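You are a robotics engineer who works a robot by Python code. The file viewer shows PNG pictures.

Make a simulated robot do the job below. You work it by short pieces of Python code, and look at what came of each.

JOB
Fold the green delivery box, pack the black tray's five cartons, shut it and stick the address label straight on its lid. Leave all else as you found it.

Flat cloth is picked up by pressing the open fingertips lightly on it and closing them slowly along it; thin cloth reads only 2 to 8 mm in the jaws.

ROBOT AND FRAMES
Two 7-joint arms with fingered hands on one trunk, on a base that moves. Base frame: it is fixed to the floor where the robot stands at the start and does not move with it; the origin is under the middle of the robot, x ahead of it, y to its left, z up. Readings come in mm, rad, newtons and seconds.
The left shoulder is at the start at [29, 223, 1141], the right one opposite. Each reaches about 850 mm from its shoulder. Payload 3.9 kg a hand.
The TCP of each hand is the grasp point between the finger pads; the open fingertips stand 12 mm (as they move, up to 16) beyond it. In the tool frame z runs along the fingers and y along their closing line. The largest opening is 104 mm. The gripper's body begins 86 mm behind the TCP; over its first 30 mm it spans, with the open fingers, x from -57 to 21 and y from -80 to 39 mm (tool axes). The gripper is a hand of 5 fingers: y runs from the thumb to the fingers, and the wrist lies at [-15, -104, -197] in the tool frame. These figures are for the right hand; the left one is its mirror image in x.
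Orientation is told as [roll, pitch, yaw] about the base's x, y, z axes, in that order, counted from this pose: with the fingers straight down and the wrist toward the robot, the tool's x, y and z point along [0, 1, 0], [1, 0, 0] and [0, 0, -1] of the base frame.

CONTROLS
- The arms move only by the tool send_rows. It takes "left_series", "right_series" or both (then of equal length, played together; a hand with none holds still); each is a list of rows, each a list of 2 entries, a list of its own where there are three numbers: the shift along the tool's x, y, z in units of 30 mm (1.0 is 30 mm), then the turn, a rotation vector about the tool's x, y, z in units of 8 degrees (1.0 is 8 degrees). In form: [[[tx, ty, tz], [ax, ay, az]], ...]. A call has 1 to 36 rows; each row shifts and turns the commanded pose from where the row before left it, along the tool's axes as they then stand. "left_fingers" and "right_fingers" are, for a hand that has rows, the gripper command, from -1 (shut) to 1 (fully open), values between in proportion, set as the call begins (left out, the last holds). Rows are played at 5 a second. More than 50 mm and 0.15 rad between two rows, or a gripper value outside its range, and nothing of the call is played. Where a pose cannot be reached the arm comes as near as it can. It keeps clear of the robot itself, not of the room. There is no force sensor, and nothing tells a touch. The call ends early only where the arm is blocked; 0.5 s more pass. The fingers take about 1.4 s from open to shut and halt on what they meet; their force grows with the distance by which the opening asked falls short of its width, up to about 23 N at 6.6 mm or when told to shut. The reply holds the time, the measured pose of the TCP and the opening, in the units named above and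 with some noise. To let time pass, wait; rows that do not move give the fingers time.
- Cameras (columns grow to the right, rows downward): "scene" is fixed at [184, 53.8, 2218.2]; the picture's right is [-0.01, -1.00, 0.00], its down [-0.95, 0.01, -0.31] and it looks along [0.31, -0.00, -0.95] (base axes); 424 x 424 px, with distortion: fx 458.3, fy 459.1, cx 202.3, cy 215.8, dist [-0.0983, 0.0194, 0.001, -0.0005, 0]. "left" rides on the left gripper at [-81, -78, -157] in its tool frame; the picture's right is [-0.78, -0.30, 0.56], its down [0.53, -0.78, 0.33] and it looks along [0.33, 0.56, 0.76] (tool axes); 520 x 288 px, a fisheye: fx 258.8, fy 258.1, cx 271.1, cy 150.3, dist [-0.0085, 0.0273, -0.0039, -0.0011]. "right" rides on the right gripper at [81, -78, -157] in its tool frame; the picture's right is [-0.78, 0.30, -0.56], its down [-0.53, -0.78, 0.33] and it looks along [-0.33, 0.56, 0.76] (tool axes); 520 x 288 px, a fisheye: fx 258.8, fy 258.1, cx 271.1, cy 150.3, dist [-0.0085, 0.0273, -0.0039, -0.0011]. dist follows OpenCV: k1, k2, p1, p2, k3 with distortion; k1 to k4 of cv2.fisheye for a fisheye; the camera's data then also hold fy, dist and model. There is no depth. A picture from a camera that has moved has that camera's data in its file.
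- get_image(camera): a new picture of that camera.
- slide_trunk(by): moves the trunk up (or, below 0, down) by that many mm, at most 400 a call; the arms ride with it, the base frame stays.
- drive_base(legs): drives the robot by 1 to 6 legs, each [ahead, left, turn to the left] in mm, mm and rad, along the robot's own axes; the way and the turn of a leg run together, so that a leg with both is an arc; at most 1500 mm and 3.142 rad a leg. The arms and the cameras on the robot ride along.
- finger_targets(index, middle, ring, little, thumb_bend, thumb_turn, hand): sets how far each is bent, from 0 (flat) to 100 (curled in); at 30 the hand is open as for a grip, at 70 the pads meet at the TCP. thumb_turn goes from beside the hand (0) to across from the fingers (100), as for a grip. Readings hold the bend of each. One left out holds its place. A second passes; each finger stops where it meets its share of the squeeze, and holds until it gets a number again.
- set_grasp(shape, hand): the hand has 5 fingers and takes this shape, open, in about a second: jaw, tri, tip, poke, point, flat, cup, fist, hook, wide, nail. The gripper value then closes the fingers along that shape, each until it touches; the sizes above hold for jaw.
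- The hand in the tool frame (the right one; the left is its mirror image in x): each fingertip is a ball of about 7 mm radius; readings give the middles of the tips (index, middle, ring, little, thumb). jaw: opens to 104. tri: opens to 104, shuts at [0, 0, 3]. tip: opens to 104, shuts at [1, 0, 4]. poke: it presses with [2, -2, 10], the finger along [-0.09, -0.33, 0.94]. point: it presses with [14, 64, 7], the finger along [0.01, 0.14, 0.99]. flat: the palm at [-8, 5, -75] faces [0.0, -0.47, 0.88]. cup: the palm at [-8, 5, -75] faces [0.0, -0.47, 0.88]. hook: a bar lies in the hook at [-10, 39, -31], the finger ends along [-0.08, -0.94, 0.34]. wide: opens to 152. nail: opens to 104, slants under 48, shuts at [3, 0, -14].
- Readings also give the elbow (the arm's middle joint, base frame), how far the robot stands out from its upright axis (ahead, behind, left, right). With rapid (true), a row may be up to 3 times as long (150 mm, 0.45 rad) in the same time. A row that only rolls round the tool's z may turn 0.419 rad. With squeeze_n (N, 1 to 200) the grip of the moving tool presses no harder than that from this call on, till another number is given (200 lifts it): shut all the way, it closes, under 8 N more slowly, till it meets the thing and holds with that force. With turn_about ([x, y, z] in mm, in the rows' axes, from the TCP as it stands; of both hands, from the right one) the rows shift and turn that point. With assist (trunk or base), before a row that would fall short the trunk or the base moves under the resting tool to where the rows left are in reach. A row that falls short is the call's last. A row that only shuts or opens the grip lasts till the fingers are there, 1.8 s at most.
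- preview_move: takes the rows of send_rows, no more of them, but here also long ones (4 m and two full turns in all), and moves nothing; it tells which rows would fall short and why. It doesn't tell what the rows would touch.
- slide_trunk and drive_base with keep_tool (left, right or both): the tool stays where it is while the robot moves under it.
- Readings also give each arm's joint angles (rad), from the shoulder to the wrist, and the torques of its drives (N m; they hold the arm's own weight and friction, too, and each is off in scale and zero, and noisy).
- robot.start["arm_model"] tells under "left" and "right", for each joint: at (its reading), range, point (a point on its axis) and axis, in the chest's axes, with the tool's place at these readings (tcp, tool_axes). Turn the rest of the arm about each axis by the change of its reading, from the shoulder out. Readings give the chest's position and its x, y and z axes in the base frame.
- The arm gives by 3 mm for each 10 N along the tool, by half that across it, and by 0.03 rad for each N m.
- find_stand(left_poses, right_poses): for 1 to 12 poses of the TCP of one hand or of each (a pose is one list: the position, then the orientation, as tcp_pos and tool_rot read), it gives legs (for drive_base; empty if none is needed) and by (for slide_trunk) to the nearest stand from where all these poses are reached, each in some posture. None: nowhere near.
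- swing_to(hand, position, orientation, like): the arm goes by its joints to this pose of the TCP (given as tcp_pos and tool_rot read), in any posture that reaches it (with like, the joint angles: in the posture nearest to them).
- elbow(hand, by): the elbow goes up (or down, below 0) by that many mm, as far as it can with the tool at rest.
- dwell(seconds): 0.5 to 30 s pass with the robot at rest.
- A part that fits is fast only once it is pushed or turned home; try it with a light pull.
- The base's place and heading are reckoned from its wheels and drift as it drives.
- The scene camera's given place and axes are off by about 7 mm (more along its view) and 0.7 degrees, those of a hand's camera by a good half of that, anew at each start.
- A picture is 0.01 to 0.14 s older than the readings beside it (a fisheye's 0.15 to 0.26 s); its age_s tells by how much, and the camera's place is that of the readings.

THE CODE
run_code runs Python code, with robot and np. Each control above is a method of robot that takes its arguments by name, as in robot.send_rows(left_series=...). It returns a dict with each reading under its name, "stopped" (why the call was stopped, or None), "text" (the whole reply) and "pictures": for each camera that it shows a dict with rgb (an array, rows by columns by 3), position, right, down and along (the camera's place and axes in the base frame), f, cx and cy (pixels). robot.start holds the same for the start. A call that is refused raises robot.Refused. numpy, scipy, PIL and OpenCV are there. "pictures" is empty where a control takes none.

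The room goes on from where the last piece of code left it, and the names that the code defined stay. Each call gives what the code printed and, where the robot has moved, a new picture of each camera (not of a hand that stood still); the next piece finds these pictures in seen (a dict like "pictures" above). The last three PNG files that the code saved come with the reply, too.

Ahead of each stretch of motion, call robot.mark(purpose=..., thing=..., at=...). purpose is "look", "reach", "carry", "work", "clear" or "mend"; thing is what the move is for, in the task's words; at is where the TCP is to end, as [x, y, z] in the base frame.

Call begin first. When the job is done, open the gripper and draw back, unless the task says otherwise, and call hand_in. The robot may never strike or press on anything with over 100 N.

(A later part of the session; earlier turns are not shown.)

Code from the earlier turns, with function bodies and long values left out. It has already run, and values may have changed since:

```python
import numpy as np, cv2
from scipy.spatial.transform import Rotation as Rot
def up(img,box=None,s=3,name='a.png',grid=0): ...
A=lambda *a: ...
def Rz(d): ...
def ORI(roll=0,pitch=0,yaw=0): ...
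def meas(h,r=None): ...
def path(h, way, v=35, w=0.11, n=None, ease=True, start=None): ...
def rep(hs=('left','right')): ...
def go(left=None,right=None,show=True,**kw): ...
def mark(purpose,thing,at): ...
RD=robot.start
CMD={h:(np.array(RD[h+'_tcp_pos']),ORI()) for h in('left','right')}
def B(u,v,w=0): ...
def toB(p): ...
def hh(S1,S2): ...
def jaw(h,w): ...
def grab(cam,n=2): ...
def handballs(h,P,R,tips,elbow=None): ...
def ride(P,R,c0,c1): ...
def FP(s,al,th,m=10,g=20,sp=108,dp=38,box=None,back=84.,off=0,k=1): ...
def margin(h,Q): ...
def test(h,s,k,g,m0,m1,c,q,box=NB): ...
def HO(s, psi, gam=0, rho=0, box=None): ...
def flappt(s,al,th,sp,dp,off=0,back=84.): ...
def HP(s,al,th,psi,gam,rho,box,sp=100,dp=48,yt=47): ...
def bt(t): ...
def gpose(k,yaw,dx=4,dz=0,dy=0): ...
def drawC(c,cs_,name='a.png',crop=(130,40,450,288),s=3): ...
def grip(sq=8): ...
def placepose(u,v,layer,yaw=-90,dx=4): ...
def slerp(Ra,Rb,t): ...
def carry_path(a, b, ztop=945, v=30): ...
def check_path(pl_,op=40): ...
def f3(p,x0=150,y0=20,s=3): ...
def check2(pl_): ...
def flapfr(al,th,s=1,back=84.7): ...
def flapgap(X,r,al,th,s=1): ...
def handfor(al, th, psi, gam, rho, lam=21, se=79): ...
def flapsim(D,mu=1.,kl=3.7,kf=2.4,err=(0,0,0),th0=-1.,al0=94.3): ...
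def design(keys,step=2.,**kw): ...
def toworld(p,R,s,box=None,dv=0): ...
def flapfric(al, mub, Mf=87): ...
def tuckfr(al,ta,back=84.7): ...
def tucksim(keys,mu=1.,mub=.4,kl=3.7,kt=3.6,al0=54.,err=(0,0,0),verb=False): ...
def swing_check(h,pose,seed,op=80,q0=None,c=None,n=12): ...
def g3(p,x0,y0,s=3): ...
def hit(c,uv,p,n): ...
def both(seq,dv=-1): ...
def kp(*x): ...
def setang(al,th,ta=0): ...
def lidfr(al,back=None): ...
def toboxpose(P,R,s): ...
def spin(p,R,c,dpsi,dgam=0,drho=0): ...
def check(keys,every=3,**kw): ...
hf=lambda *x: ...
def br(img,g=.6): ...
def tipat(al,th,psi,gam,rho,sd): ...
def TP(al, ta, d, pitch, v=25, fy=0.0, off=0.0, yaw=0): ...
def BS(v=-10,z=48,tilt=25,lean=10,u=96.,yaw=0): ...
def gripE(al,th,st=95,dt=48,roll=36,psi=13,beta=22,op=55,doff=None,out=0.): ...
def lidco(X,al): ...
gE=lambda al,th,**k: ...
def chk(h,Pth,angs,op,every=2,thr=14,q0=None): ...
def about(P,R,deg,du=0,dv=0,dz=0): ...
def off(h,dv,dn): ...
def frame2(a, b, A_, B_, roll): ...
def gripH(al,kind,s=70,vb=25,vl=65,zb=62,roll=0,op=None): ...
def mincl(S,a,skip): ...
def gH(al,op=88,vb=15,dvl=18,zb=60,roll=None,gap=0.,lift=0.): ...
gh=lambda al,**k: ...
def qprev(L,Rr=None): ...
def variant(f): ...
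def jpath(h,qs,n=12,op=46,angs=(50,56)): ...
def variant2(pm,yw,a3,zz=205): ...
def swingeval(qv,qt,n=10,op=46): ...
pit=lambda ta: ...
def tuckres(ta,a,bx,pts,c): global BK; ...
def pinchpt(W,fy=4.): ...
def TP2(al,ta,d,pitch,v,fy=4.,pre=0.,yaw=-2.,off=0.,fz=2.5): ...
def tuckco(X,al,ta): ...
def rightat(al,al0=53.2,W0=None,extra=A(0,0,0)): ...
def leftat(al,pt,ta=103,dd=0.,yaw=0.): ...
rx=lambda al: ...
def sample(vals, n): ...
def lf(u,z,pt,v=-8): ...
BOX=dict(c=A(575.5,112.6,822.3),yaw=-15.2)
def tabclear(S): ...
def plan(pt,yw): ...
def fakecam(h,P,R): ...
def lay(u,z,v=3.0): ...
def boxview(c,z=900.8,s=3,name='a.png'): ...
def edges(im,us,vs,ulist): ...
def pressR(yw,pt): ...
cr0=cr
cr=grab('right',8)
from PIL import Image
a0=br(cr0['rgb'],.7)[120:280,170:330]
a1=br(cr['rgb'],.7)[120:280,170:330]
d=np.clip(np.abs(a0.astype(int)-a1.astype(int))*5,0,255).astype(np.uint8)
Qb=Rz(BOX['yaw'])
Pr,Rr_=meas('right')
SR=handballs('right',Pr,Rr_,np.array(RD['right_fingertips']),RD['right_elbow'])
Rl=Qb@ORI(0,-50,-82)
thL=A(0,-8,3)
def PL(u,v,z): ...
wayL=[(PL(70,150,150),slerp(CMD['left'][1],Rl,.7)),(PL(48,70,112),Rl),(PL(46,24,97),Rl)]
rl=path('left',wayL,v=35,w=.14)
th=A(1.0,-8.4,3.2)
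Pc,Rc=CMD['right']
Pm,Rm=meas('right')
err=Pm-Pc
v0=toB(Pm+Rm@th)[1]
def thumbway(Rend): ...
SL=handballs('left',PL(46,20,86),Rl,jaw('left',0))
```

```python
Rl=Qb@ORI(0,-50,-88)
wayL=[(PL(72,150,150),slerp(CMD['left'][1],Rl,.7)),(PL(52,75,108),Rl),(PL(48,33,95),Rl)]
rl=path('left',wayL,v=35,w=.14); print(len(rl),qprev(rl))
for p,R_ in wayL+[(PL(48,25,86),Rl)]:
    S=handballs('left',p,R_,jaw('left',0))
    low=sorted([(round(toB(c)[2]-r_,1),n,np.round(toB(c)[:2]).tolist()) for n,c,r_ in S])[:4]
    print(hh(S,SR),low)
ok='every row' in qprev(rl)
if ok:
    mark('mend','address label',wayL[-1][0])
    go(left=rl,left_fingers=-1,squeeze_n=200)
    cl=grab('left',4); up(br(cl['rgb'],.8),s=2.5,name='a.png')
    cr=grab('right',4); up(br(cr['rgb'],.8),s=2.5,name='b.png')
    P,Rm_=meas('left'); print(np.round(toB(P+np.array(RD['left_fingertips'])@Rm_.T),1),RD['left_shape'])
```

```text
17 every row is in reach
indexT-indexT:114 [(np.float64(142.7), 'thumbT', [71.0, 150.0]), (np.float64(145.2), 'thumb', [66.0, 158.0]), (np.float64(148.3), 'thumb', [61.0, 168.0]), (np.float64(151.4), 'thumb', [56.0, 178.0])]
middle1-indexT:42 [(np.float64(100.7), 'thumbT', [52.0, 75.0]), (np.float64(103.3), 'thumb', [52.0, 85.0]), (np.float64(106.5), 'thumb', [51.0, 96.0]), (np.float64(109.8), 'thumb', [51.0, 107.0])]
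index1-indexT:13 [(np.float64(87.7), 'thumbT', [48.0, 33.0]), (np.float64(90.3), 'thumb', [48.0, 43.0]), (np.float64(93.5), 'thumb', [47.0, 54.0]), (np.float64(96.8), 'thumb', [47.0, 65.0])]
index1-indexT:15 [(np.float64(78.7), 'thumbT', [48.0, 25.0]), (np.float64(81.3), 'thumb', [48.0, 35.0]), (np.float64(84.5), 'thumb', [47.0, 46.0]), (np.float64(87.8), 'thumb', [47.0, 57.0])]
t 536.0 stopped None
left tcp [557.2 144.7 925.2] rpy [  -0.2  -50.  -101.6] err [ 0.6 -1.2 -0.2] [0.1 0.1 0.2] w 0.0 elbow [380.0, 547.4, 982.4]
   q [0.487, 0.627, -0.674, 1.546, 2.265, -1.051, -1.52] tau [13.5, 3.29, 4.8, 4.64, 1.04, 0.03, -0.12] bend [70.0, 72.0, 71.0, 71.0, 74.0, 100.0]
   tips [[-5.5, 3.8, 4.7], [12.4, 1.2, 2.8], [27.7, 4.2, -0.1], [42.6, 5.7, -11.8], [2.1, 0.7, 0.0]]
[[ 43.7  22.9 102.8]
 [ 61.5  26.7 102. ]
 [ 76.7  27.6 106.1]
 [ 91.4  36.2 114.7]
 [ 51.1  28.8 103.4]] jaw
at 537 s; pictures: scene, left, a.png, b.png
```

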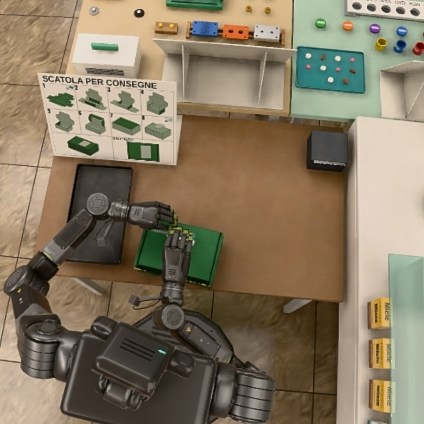

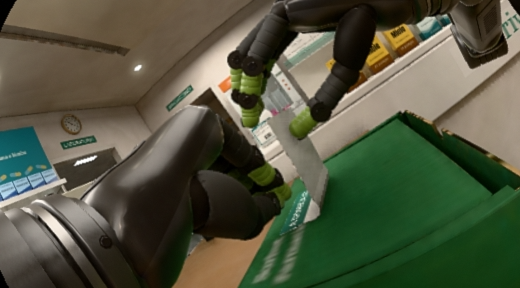

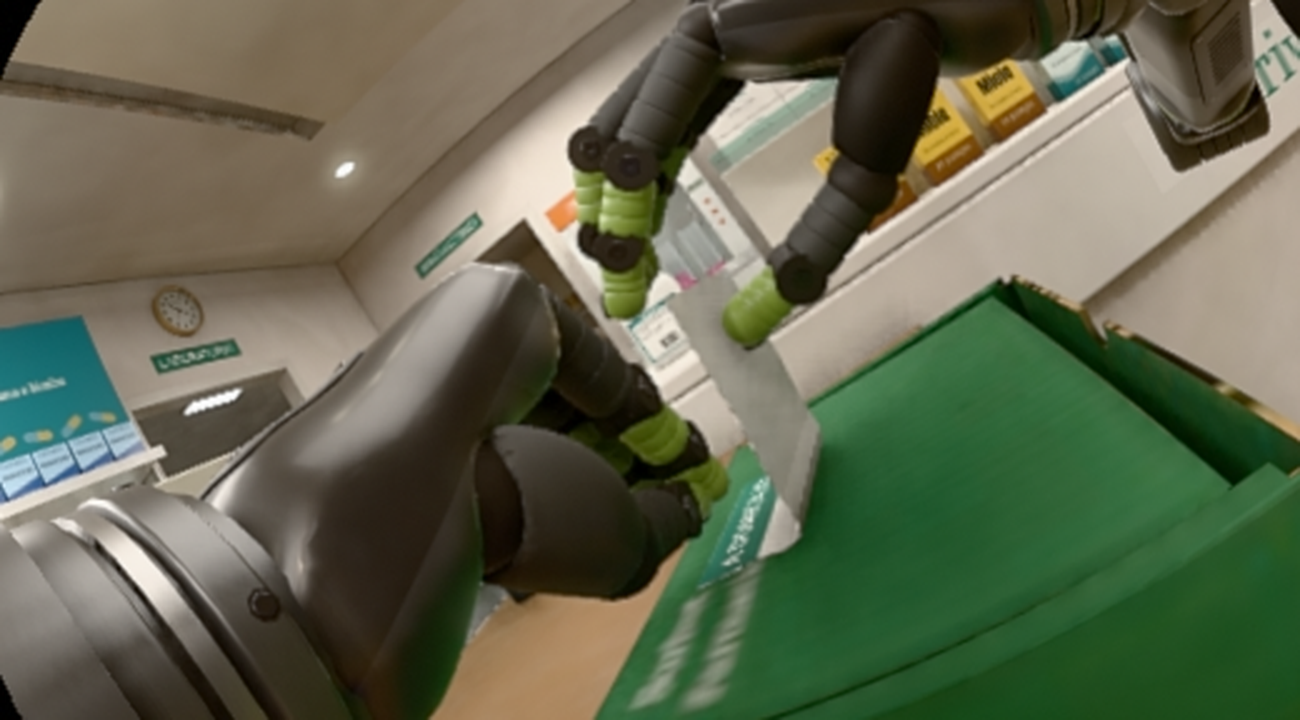

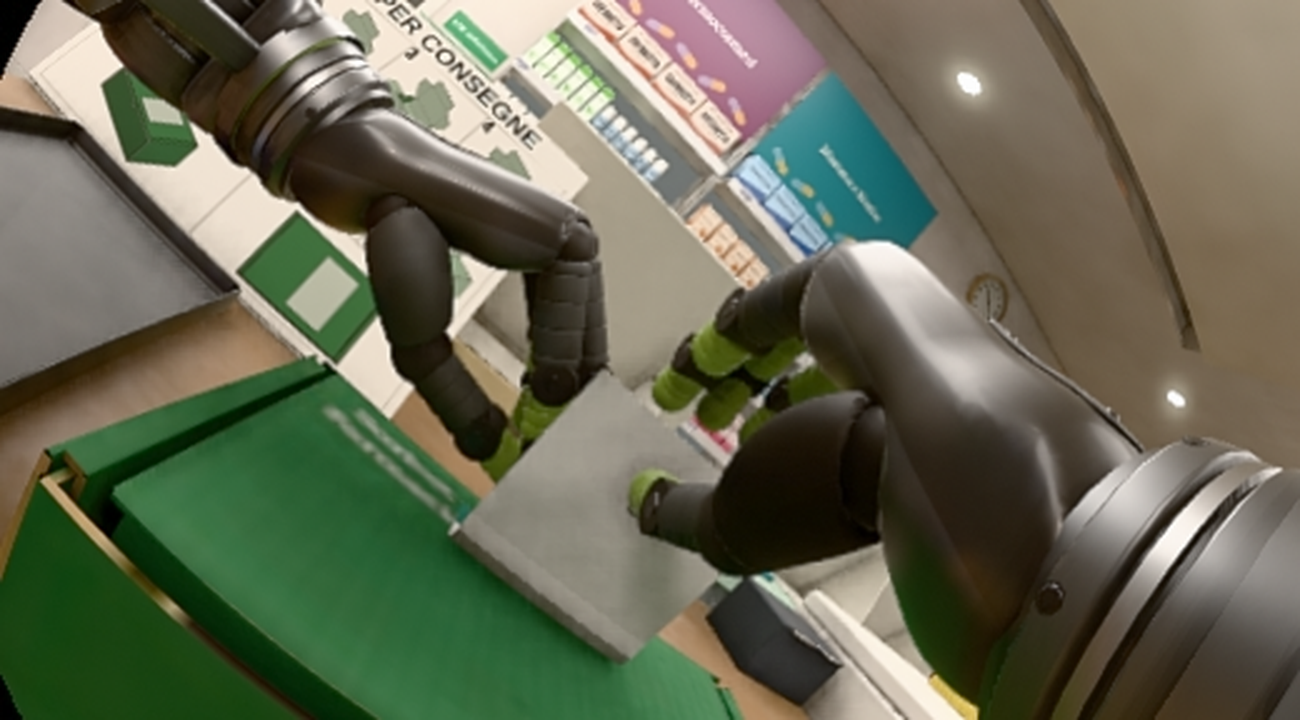

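```python
tau0=np.array(RD['left_joint torques']); PL0,Rl=CMD['left']
way=[(PL0+Qb@A(-1,-9,-11),Rl),(PL0+Qb@A(-1,-9,-21),Rl)]
rl=path('left',way,v=5,w=.1); print(len(rl),qprev(rl))
mark('mend','address label',way[-1][0])
go(left=rl)
P,Rm_=meas('left'); print(np.round(toB(P+np.array(RD['left_fingertips'])@Rm_.T),1),np.array(RD['left_joint torques'])-tau0)
cl=grab('left',4); up(br(cl['rgb'],.8),box=(200,60,520,288),s=4,name='a.png')
cr=grab('right',4); up(br(cr['rgb'],.8),s=2.5,name='b.png')
```

```text
6 every row is in reach
t 541.1 stopped None
left tcp [553.7 136.6 908.5] rpy [ 1.000e-01 -5.020e+01 -1.018e+02] err [ 0.2 -0.8  4.1] [-0.3 -0.   0.3] w 0.0 elbow [381.0, 540.0, 981.3]
   q [0.48, 0.599, -0.698, 1.506, 2.271, -1.045, -1.574] tau [9.62, 4.84, 2.61, 2.64, -0.67, 0.3, -0.05] bend [69.0, 71.0, 72.0, 72.0, 74.0, 100.0]
   tips [[-6.2, 2.5, 3.4], [10.5, 1.7, 4.0], [28.0, -0.2, 0.9], [42.2, 2.3, -11.9], [2.3, 0.3, 0.2]]
[[41.5 16.  85.9]
 [58.2 16.7 85. ]
 [75.5 21.  85.5]
 [89.4 29.8 95.6]
 [49.8 20.2 86.3]] [-3.88  1.55 -2.19 -2.   -1.71  0.27  0.07]
at 541 s; pictures: scene, left, a.png, b.png
```

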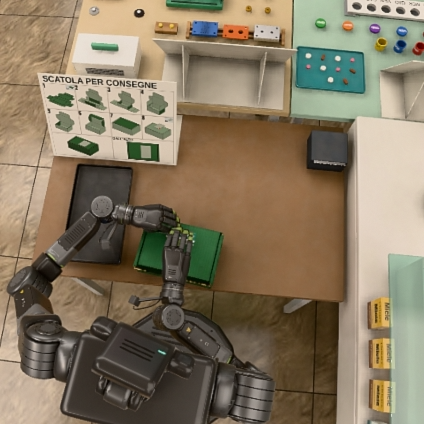

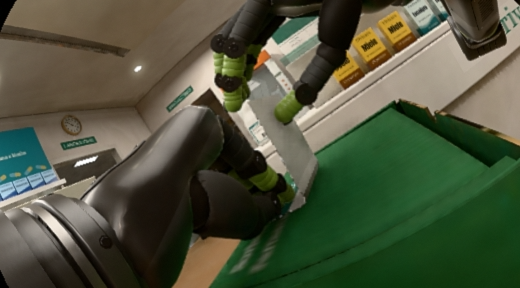

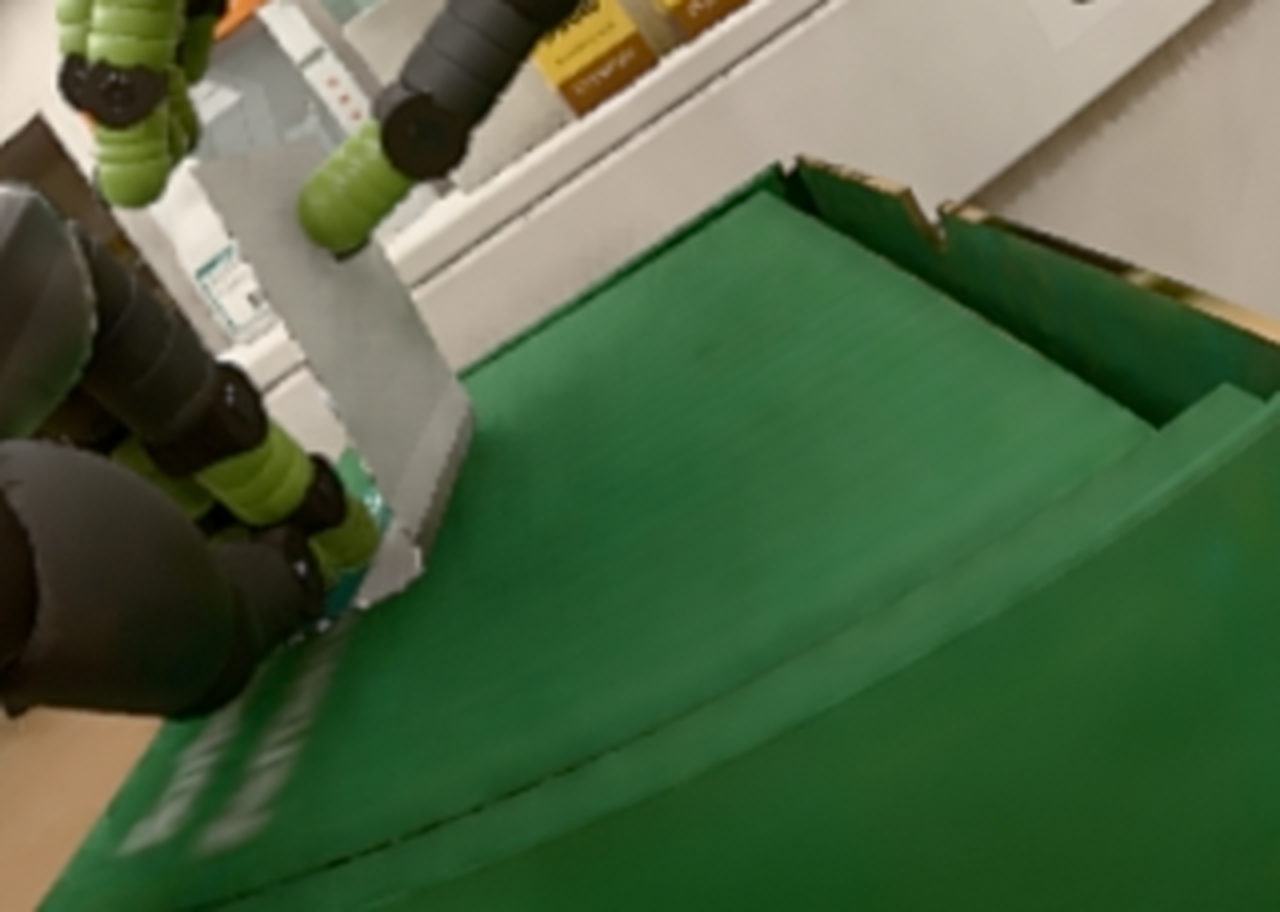

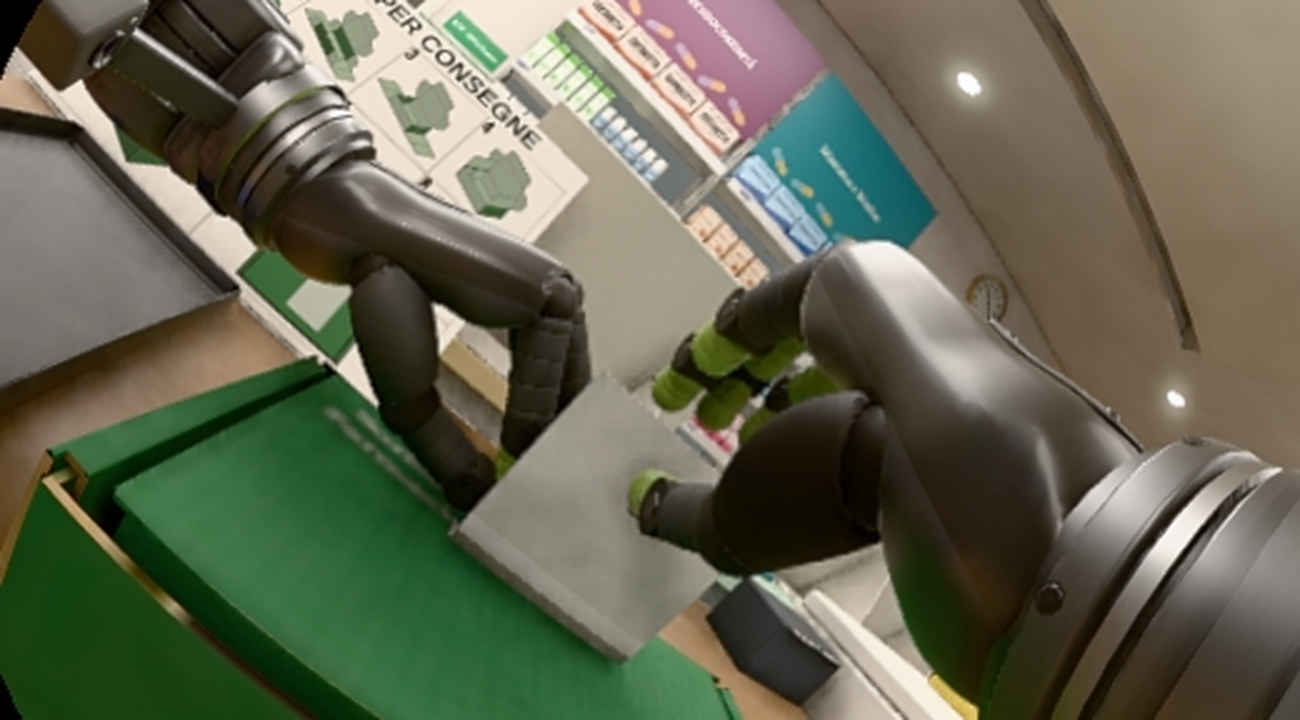

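```python
Pc,Rc=CMD['right']; Re=Qb@ORI(0,-50,20)
def TW(ang,r_,R_): return (B(26-r_*np.cos(np.radians(ang)),v0,81+r_*np.sin(np.radians(ang)))-R_@th-err,R_)
W=[TW(60,57,slerp(Rc,Re,.25)),TW(45,58.5,slerp(Rc,Re,.5)),TW(30,61,slerp(Rc,Re,.75)),TW(17,64,Re),TW(14,72,Re)]
rr=path('right',W,v=9,w=.1); print(len(rr),qprev(None,rr))
tr0=np.array(RD['right_joint torques'])
mark('mend','address label',W[-1][0])
go(right=rr)
P,Rm_=meas('right'); print(np.round(toB(P+np.array(RD['right_fingertips'])@Rm_.T),1))
rep(('left',))
cl=grab('left',4); up(br(cl['rgb'],.8),box=(200,30,520,288),s=4,name='a.png')
cr=grab('right',4); up(br(cr['rgb'],.8),s=2.5,name='b.png')
cs=grab('scene',4); _=boxview(cs,name='c.png')
```

```text
9 every row is in reach
t 543.5 stopped None
right tcp [463.2 139.3 929.1] rpy [ -0.1 -50.5   6. ] err [-0.  -1.1 -2.6] [-0.  -0.5 -0.1] w 24.8 elbow [72.0, -135.9, 909.1]
   q [-0.073, 0.379, -1.094, 2.238, -1.173, -0.89, 1.159] tau [2.99, 0.6, 1.64, 6.57, -0.72, 0.36, 0.07] bend [50.0, 50.0, 50.0, 50.0, 70.0, 100.0]
   tips [[6.3, 32.3, 4.5], [-10.8, 33.7, 4.0], [-26.8, 33.9, -0.5], [-42.1, 35.4, -11.8], [2.1, -7.7, 3.0]]
[[-20.5  15.3 128.8]
 [-14.2  -0.6 130.3]
 [-11.9 -16.8 133.3]
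 [-14.  -33.8 141.7]
 [-44.1   2.3  98.9]]
t 543.5 stopped None
left tcp [555.3 138.4 907.5] rpy [-1.000e-01 -5.000e+01 -1.018e+02] err [1.8 1.  3.1] [-0.   0.1  0.1] w 0.0 elbow [381.0, 540.0, 981.3]
   q [0.48, 0.599, -0.698, 1.503, 2.271, -1.047, -1.574] tau [9.69, 3.87, 3.41, 3.45, -0.17, -0.11, -0.08] bend [70.0, 71.0, 71.0, 71.0, 73.0, 100.0]
   tips [[-8.0, 4.3, 4.5], [11.4, 2.9, 3.0], [27.2, 2.2, 1.1], [43.4, 3.2, -11.7], [0.8, 1.4, 0.7]]
at 543 s; pictures: scene, right, a.png, b.png, c.png
```

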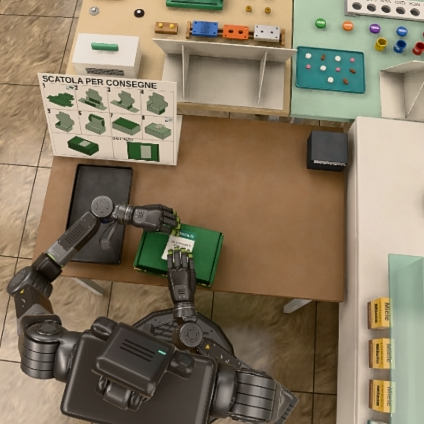

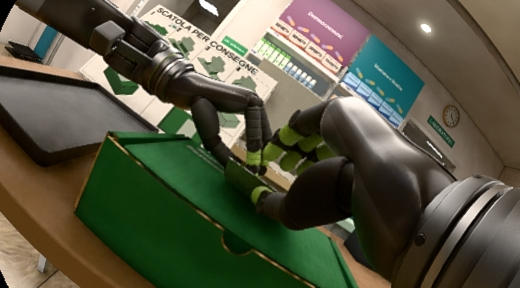

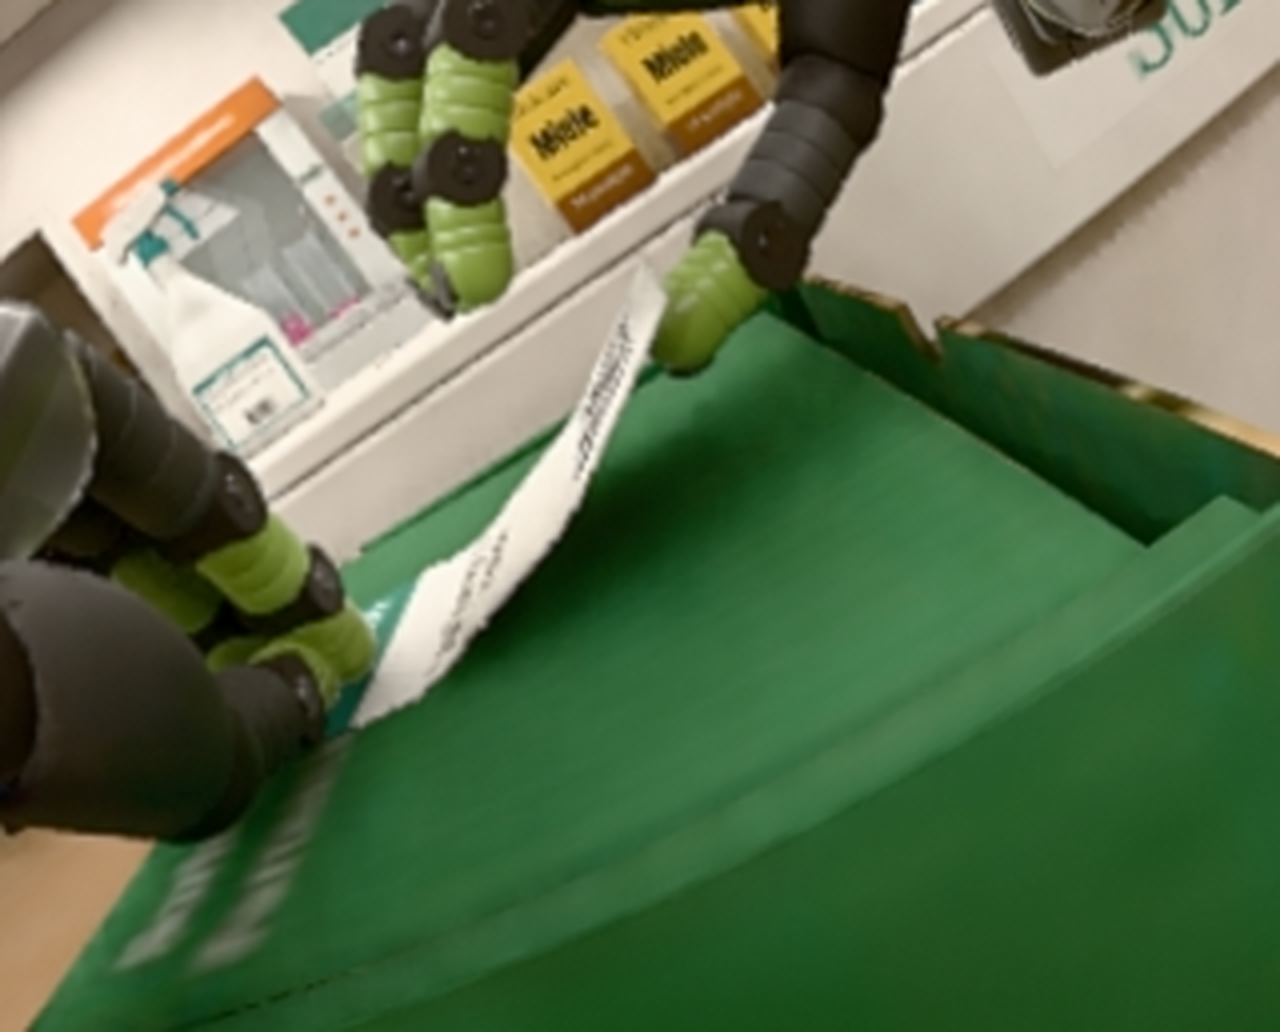

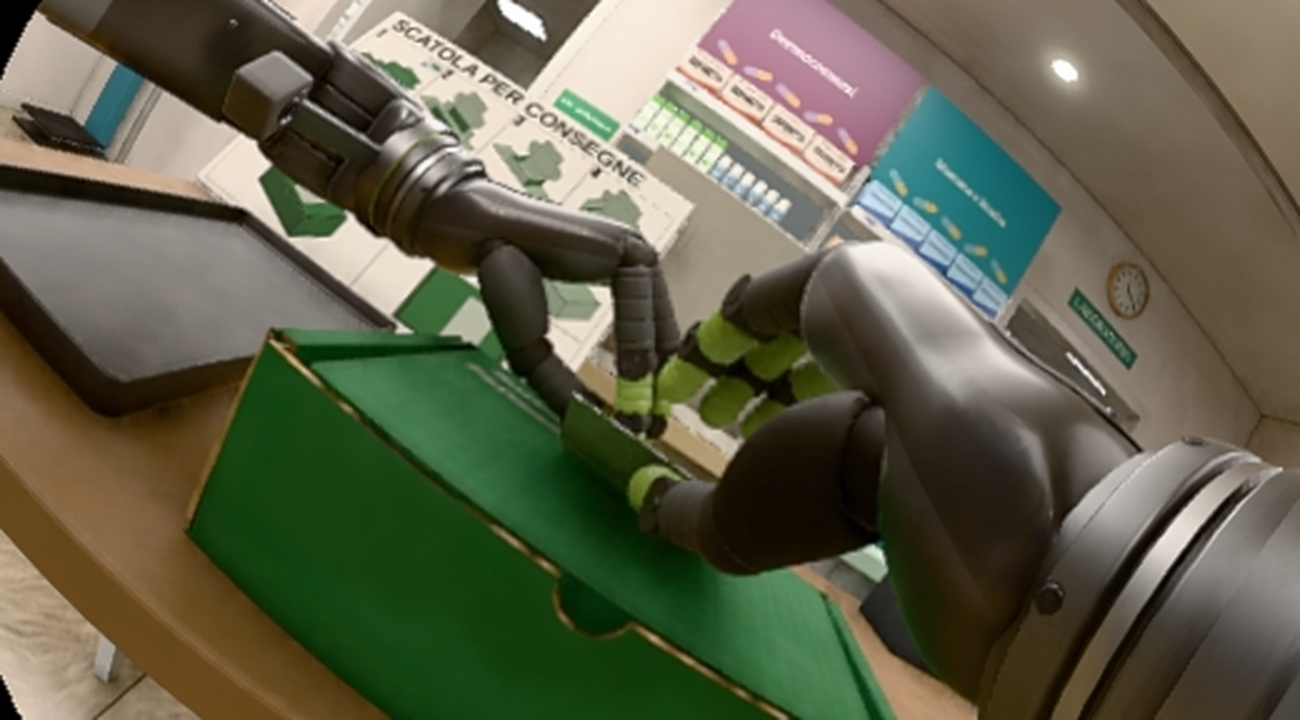

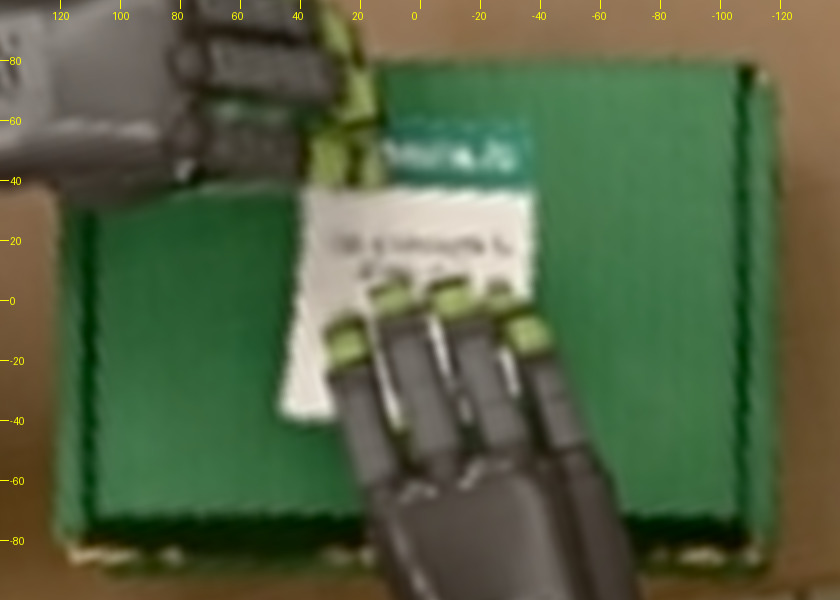

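```python
Pc,Rc=CMD['right']
W=[(Pc+Qb@A(-14,0,-3),Rc),(Pc+Qb@A(-30,0,0),Rc)]
rr=path('right',W,v=9,w=.1); print(len(rr),qprev(None,rr))
mark('clear','address label',W[-1][0])
go(right=rr)
P,Rm_=meas('right'); print(np.round(toB(P+np.array(RD['right_fingertips'])@Rm_.T),1))
cl=grab('left',4); up(br(cl['rgb'],.8),box=(200,30,520,288),s=4,name='a.png')
cr=grab('right',4); up(br(cr['rgb'],.8),s=2.5,name='b.png')
cs=grab('scene',6); im,us,vs=boxview(cs,name='c.png')
```

```text
5 every row is in reach
t 544.9 stopped None
right tcp [435.4 146.4 930.2] rpy [ -0.1 -50.5   6. ] err [ 1.3 -1.2 -1.5] [-0.  -0.5 -0.1] w 24.8 elbow [70.6, -146.0, 912.1]
   q [-0.079, 0.415, -1.201, 2.267, -1.26, -0.974, 1.204] tau [2.04, -0.09, 1.34, 6.56, -0.93, 0.35, 0.08] bend [50.0, 50.0, 50.0, 50.0, 70.0, 100.0]
   tips [[6.3, 32.3, 4.5], [-10.8, 33.7, 4.0], [-26.8, 33.9, -0.5], [-42.1, 35.4, -11.8], [2.1, -7.7, 3.0]]
[[-49.2  15.5 129.9]
 [-42.9  -0.4 131.4]
 [-40.6 -16.6 134.4]
 [-42.7 -33.6 142.8]
 [-72.8   2.4 100. ]]
at 545 s; pictures: scene, right, a.png, b.png, c.png
```

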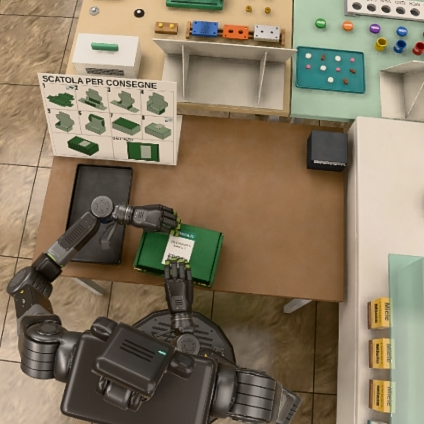

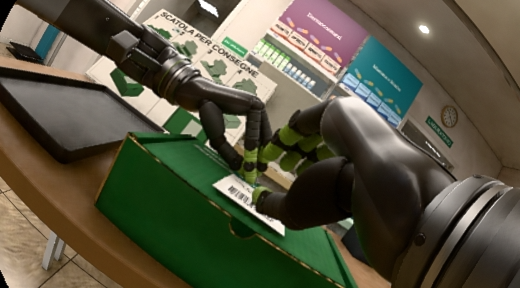

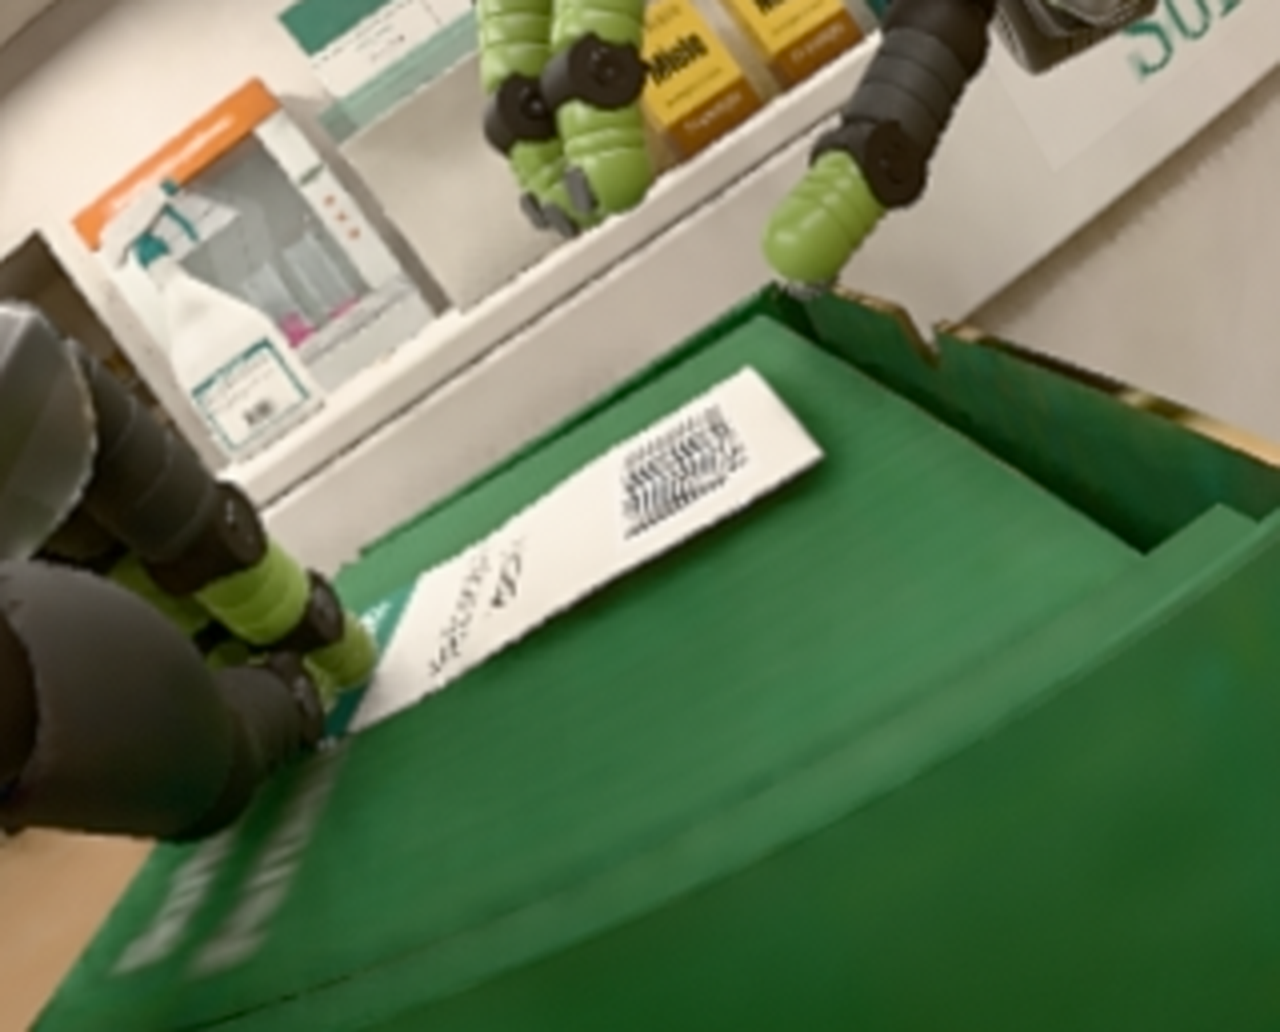

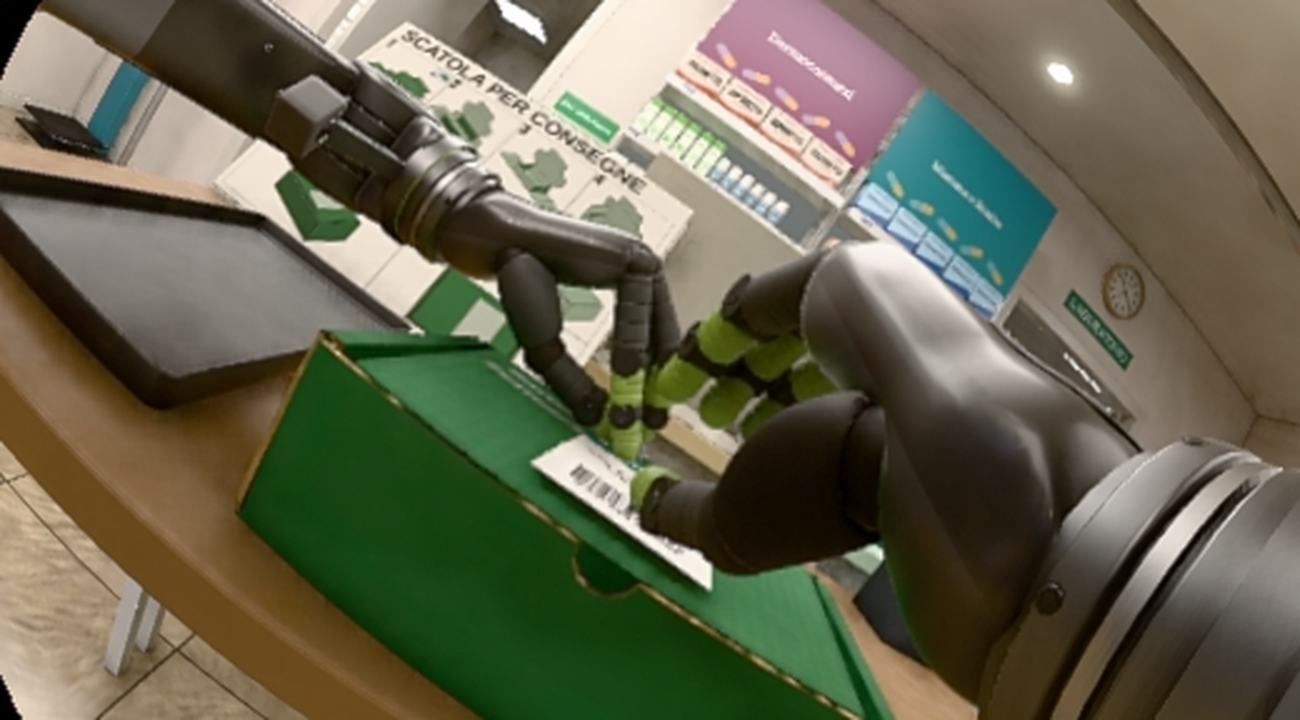

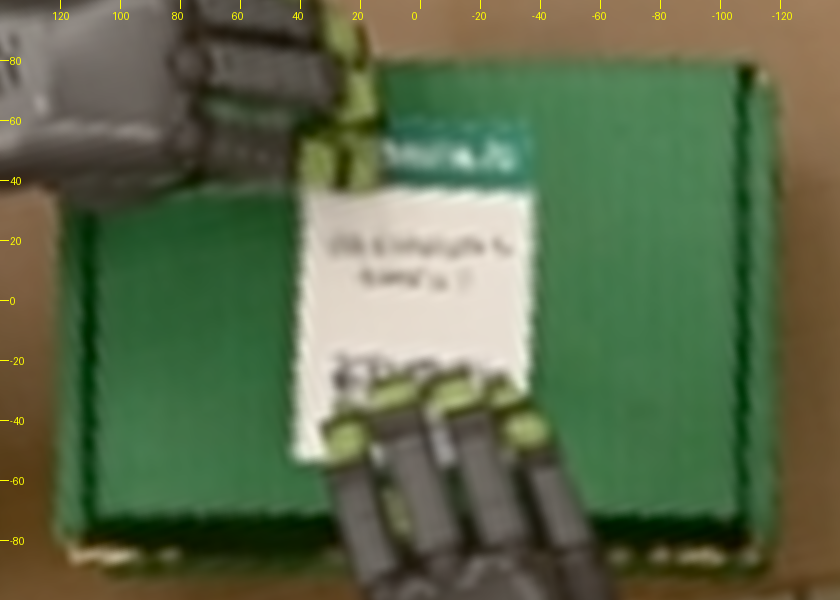

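```python
Pc,Rc=CMD['right']; Rs=Qb@ORI(0,-50,10)
P,Rm_=meas('left'); SL=handballs('left',P,Rm_,np.array(RD['left_fingertips']),RD['left_elbow'])
tipsR=np.array(jaw('left',0))*[-1,1,1]; tipsR=np.array([[6,3.5,4],[-11,2,3],[-28,2,0],[-42,4,-12],[-2,0,0]],float)
def PR(u,v,z,R_=None):
    R_=Rs if R_ is None else R_
    return B(u,v,z)-R_@A(-11,2,3)
for u,v in [(50,-22),(50,-19),(20,16),(16,16)]:
    print(u,v,hh(SL,handballs('right',PR(u,v,96),Rs,tipsR)),hh(SL,handballs('right',PR(u,v,86),Rs,tipsR)))
W=[(PR(-30,-18,112),slerp(Rc,Rs,.5)),(PR(25,-22,106),Rs),(PR(50,-22,96),Rs)]
rr=path('right',W,v=18,w=.1); print(len(rr),qprev(None,rr))
for p,R_ in W: print(hh(SL,handballs('right',p,R_,np.array(RD['right_fingertips']))))
```

```text
50 -22 middle2-indexT:9 indexT-indexT:8
50 -19 middle2-indexT:6 indexT-indexT:5
20 16 index2-middle2:6 index1-middle1:5
16 16 index1-middle2:10 index1-middle1:8
8 every row is in reach
index1-indexT:45
middle1-indexT:7
middle1-index2:-0
at 545 s; pictures: scene
```

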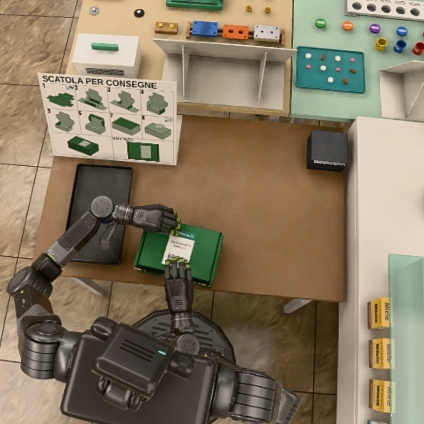

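```python
W=[(PR(-30,-20,112),slerp(Rc,Rs,.5)),(PR(22,-27,106),Rs),(PR(49,-23,97),Rs)]
rr=path('right',W,v=15,w=.1); print(len(rr),qprev(None,rr))
mark('reach','address label',W[-1][0])
go(right=rr,right_fingers=-1,squeeze_n=200)
P,Rm_=meas('right'); TR=toB(P+np.array(RD['right_fingertips'])@Rm_.T); print(np.round(TR,1))
cl=grab('left',4); up(br(cl['rgb'],.8),box=(200,30,520,288),s=4,name='a.png')
cr=grab('right',4); up(br(cr['rgb'],.8),s=2.5,name='b.png')
```

```text
10 every row is in reach
t 547.5 stopped None
right tcp [542.8 102.9 918.2] rpy [ -0.2 -50.4  -3.8] err [ 1.  -2.4 -1.5] [-0.1 -0.4  0.1] w 0.0 elbow [133.4, -123.1, 901.9]
   q [0.098, 0.293, -1.025, 2.056, -1.098, -0.993, 1.213] tau [5.48, -0.63, 2.37, 6.4, -0.88, 0.35, 0.1] bend [70.0, 71.0, 71.0, 71.0, 70.0, 100.0]
   tips [[4.8, 4.3, 3.4], [-10.9, 5.4, 3.3], [-27.0, 4.2, 0.3], [-42.5, 4.6, -12.0], [-2.1, 0.2, 1.0]]
[[ 49.5  -9.2  97. ]
 [ 52.9 -24.6  98. ]
 [ 52.7 -40.9  99. ]
 [ 46.3 -57.8 107.2]
 [ 46.4 -16.8  95.4]]
at 548 s; pictures: scene, right, a.png, b.png
```

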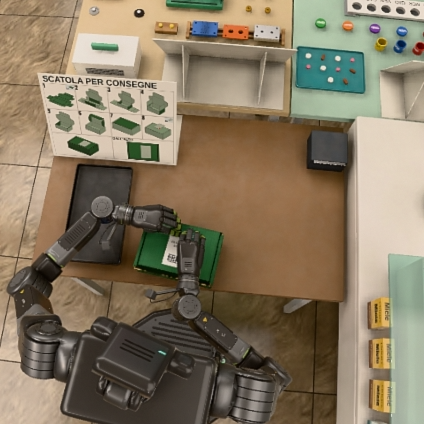

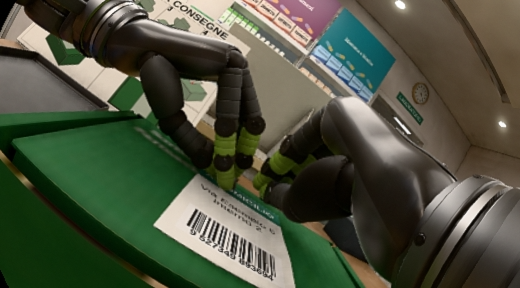

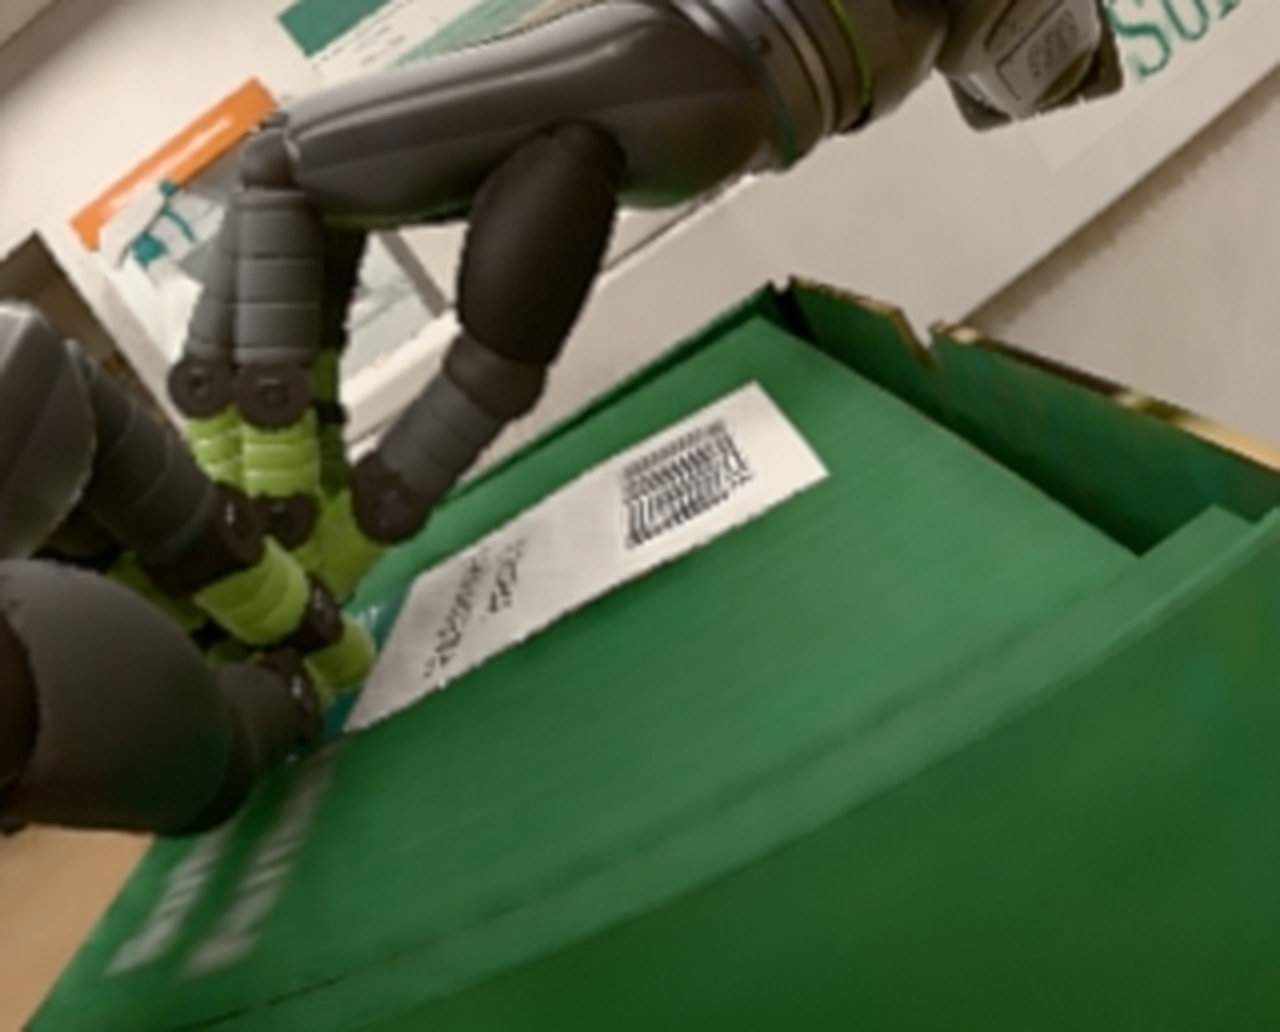

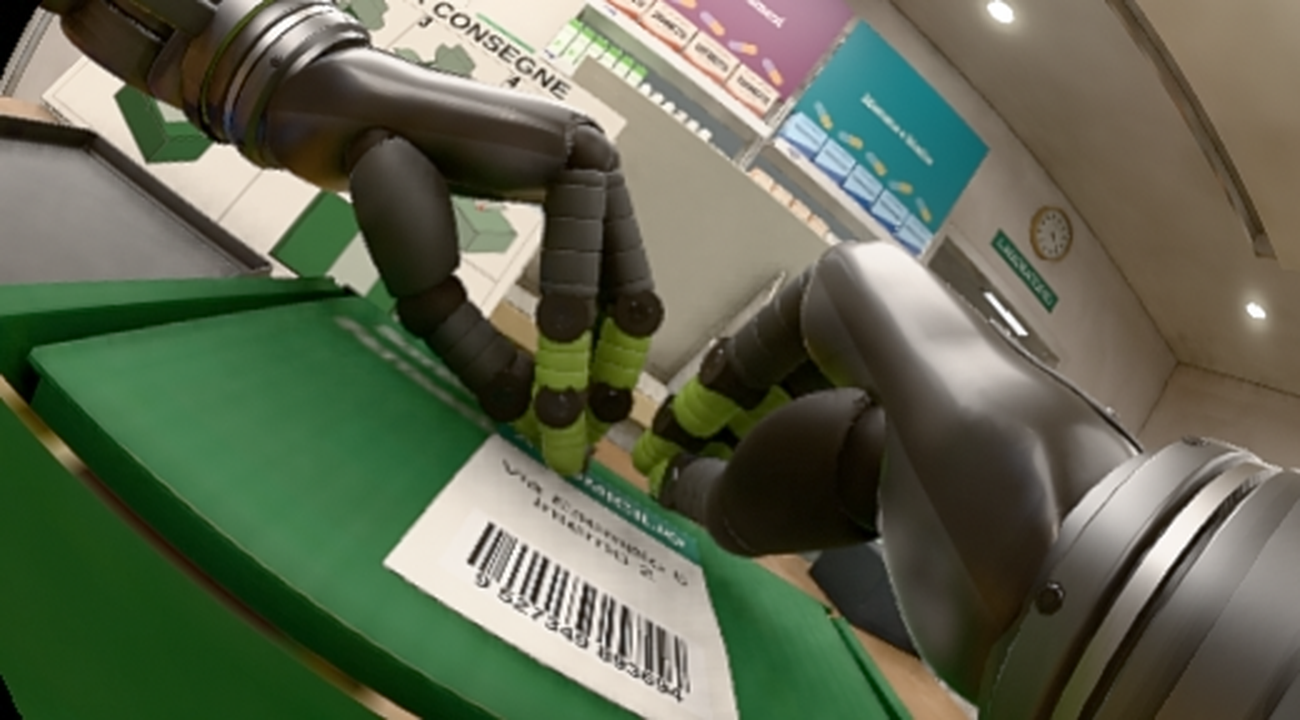

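```python
P0,Rs=CMD['right']; tr0=np.array(RD['right_joint torques'])
W=[(P0+Qb@A(1,1,-8),Rs),(P0+Qb@A(1,1,-14),Rs)]
r1=path('right',W,v=5,w=.1)
W2=[(P0+Qb@A(-40,1,-15.4),Rs)]
r2=path('right',W2,v=8,w=.1,start=W[-1])
rr=r1+r2; print(len(rr),qprev(None,rr))
mark('work','address label',W2[-1][0])
go(right=rr)
P,Rm_=meas('right'); TR=toB(P+np.array(RD['right_fingertips'])@Rm_.T); print(np.round(TR,1),np.array(RD['right_joint torques'])-tr0)
rep(('left',))
cs=grab('scene',4); im,us,vs=boxview(cs,name='c.png')
cl=grab('left',4); up(br(cl['rgb'],.8),box=(200,30,520,288),s=4,name='a.png')
```

```text
11 every row is in reach
t 550.2 stopped None
right tcp [504.8 115.1 905.7] rpy [ -0.1 -50.6  -4. ] err [ 1.6 -0.8  1.4] [-0.1 -0.6 -0.1] w 0.0 elbow [100.3, -118.8, 899.9]
   q [-0.002, 0.305, -1.068, 2.079, -1.236, -1.004, 1.271] tau [0.89, 1.5, 0.36, 3.74, 0.17, -0.1, 0.03] bend [69.0, 70.0, 71.0, 71.0, 70.0, 100.0]
   tips [[6.2, 5.6, 5.2], [-10.5, 7.1, 5.4], [-27.0, 4.2, 0.3], [-42.5, 4.6, -12.0], [-1.9, 3.6, -0.3]]
[[ 11.7  -4.8  84.4]
 [ 15.6 -21.1  85.5]
 [ 12.8 -38.3  86.5]
 [  6.3 -55.2  94.6]
 [  7.6 -13.7  86.4]] [-4.59  2.13 -2.01 -2.66  1.05 -0.45 -0.07]
t 550.2 stopped None
left tcp [553.9 136.6 906.8] rpy [   0.   -50.2 -101.8] err [ 0.4 -0.8  2.4] [-0.2  0.   0.2] w 0.0 elbow [377.8, 538.4, 977.3]
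   q [0.48, 0.599, -0.698, 1.506, 2.271, -1.047, -1.573] tau [10.38, 3.95, 3.41, 2.76, -0.45, 0.38, -0.14] bend [70.0, 70.0, 72.0, 72.0, 71.0, 100.0]
   tips [[-7.2, 0.5, 3.7], [11.8, 3.8, 4.6], [26.9, 0.6, 1.3], [41.3, 1.0, -12.1], [1.7, 1.2, -0.3]]
at 550 s; pictures: scene, right, c.png, a.png
```

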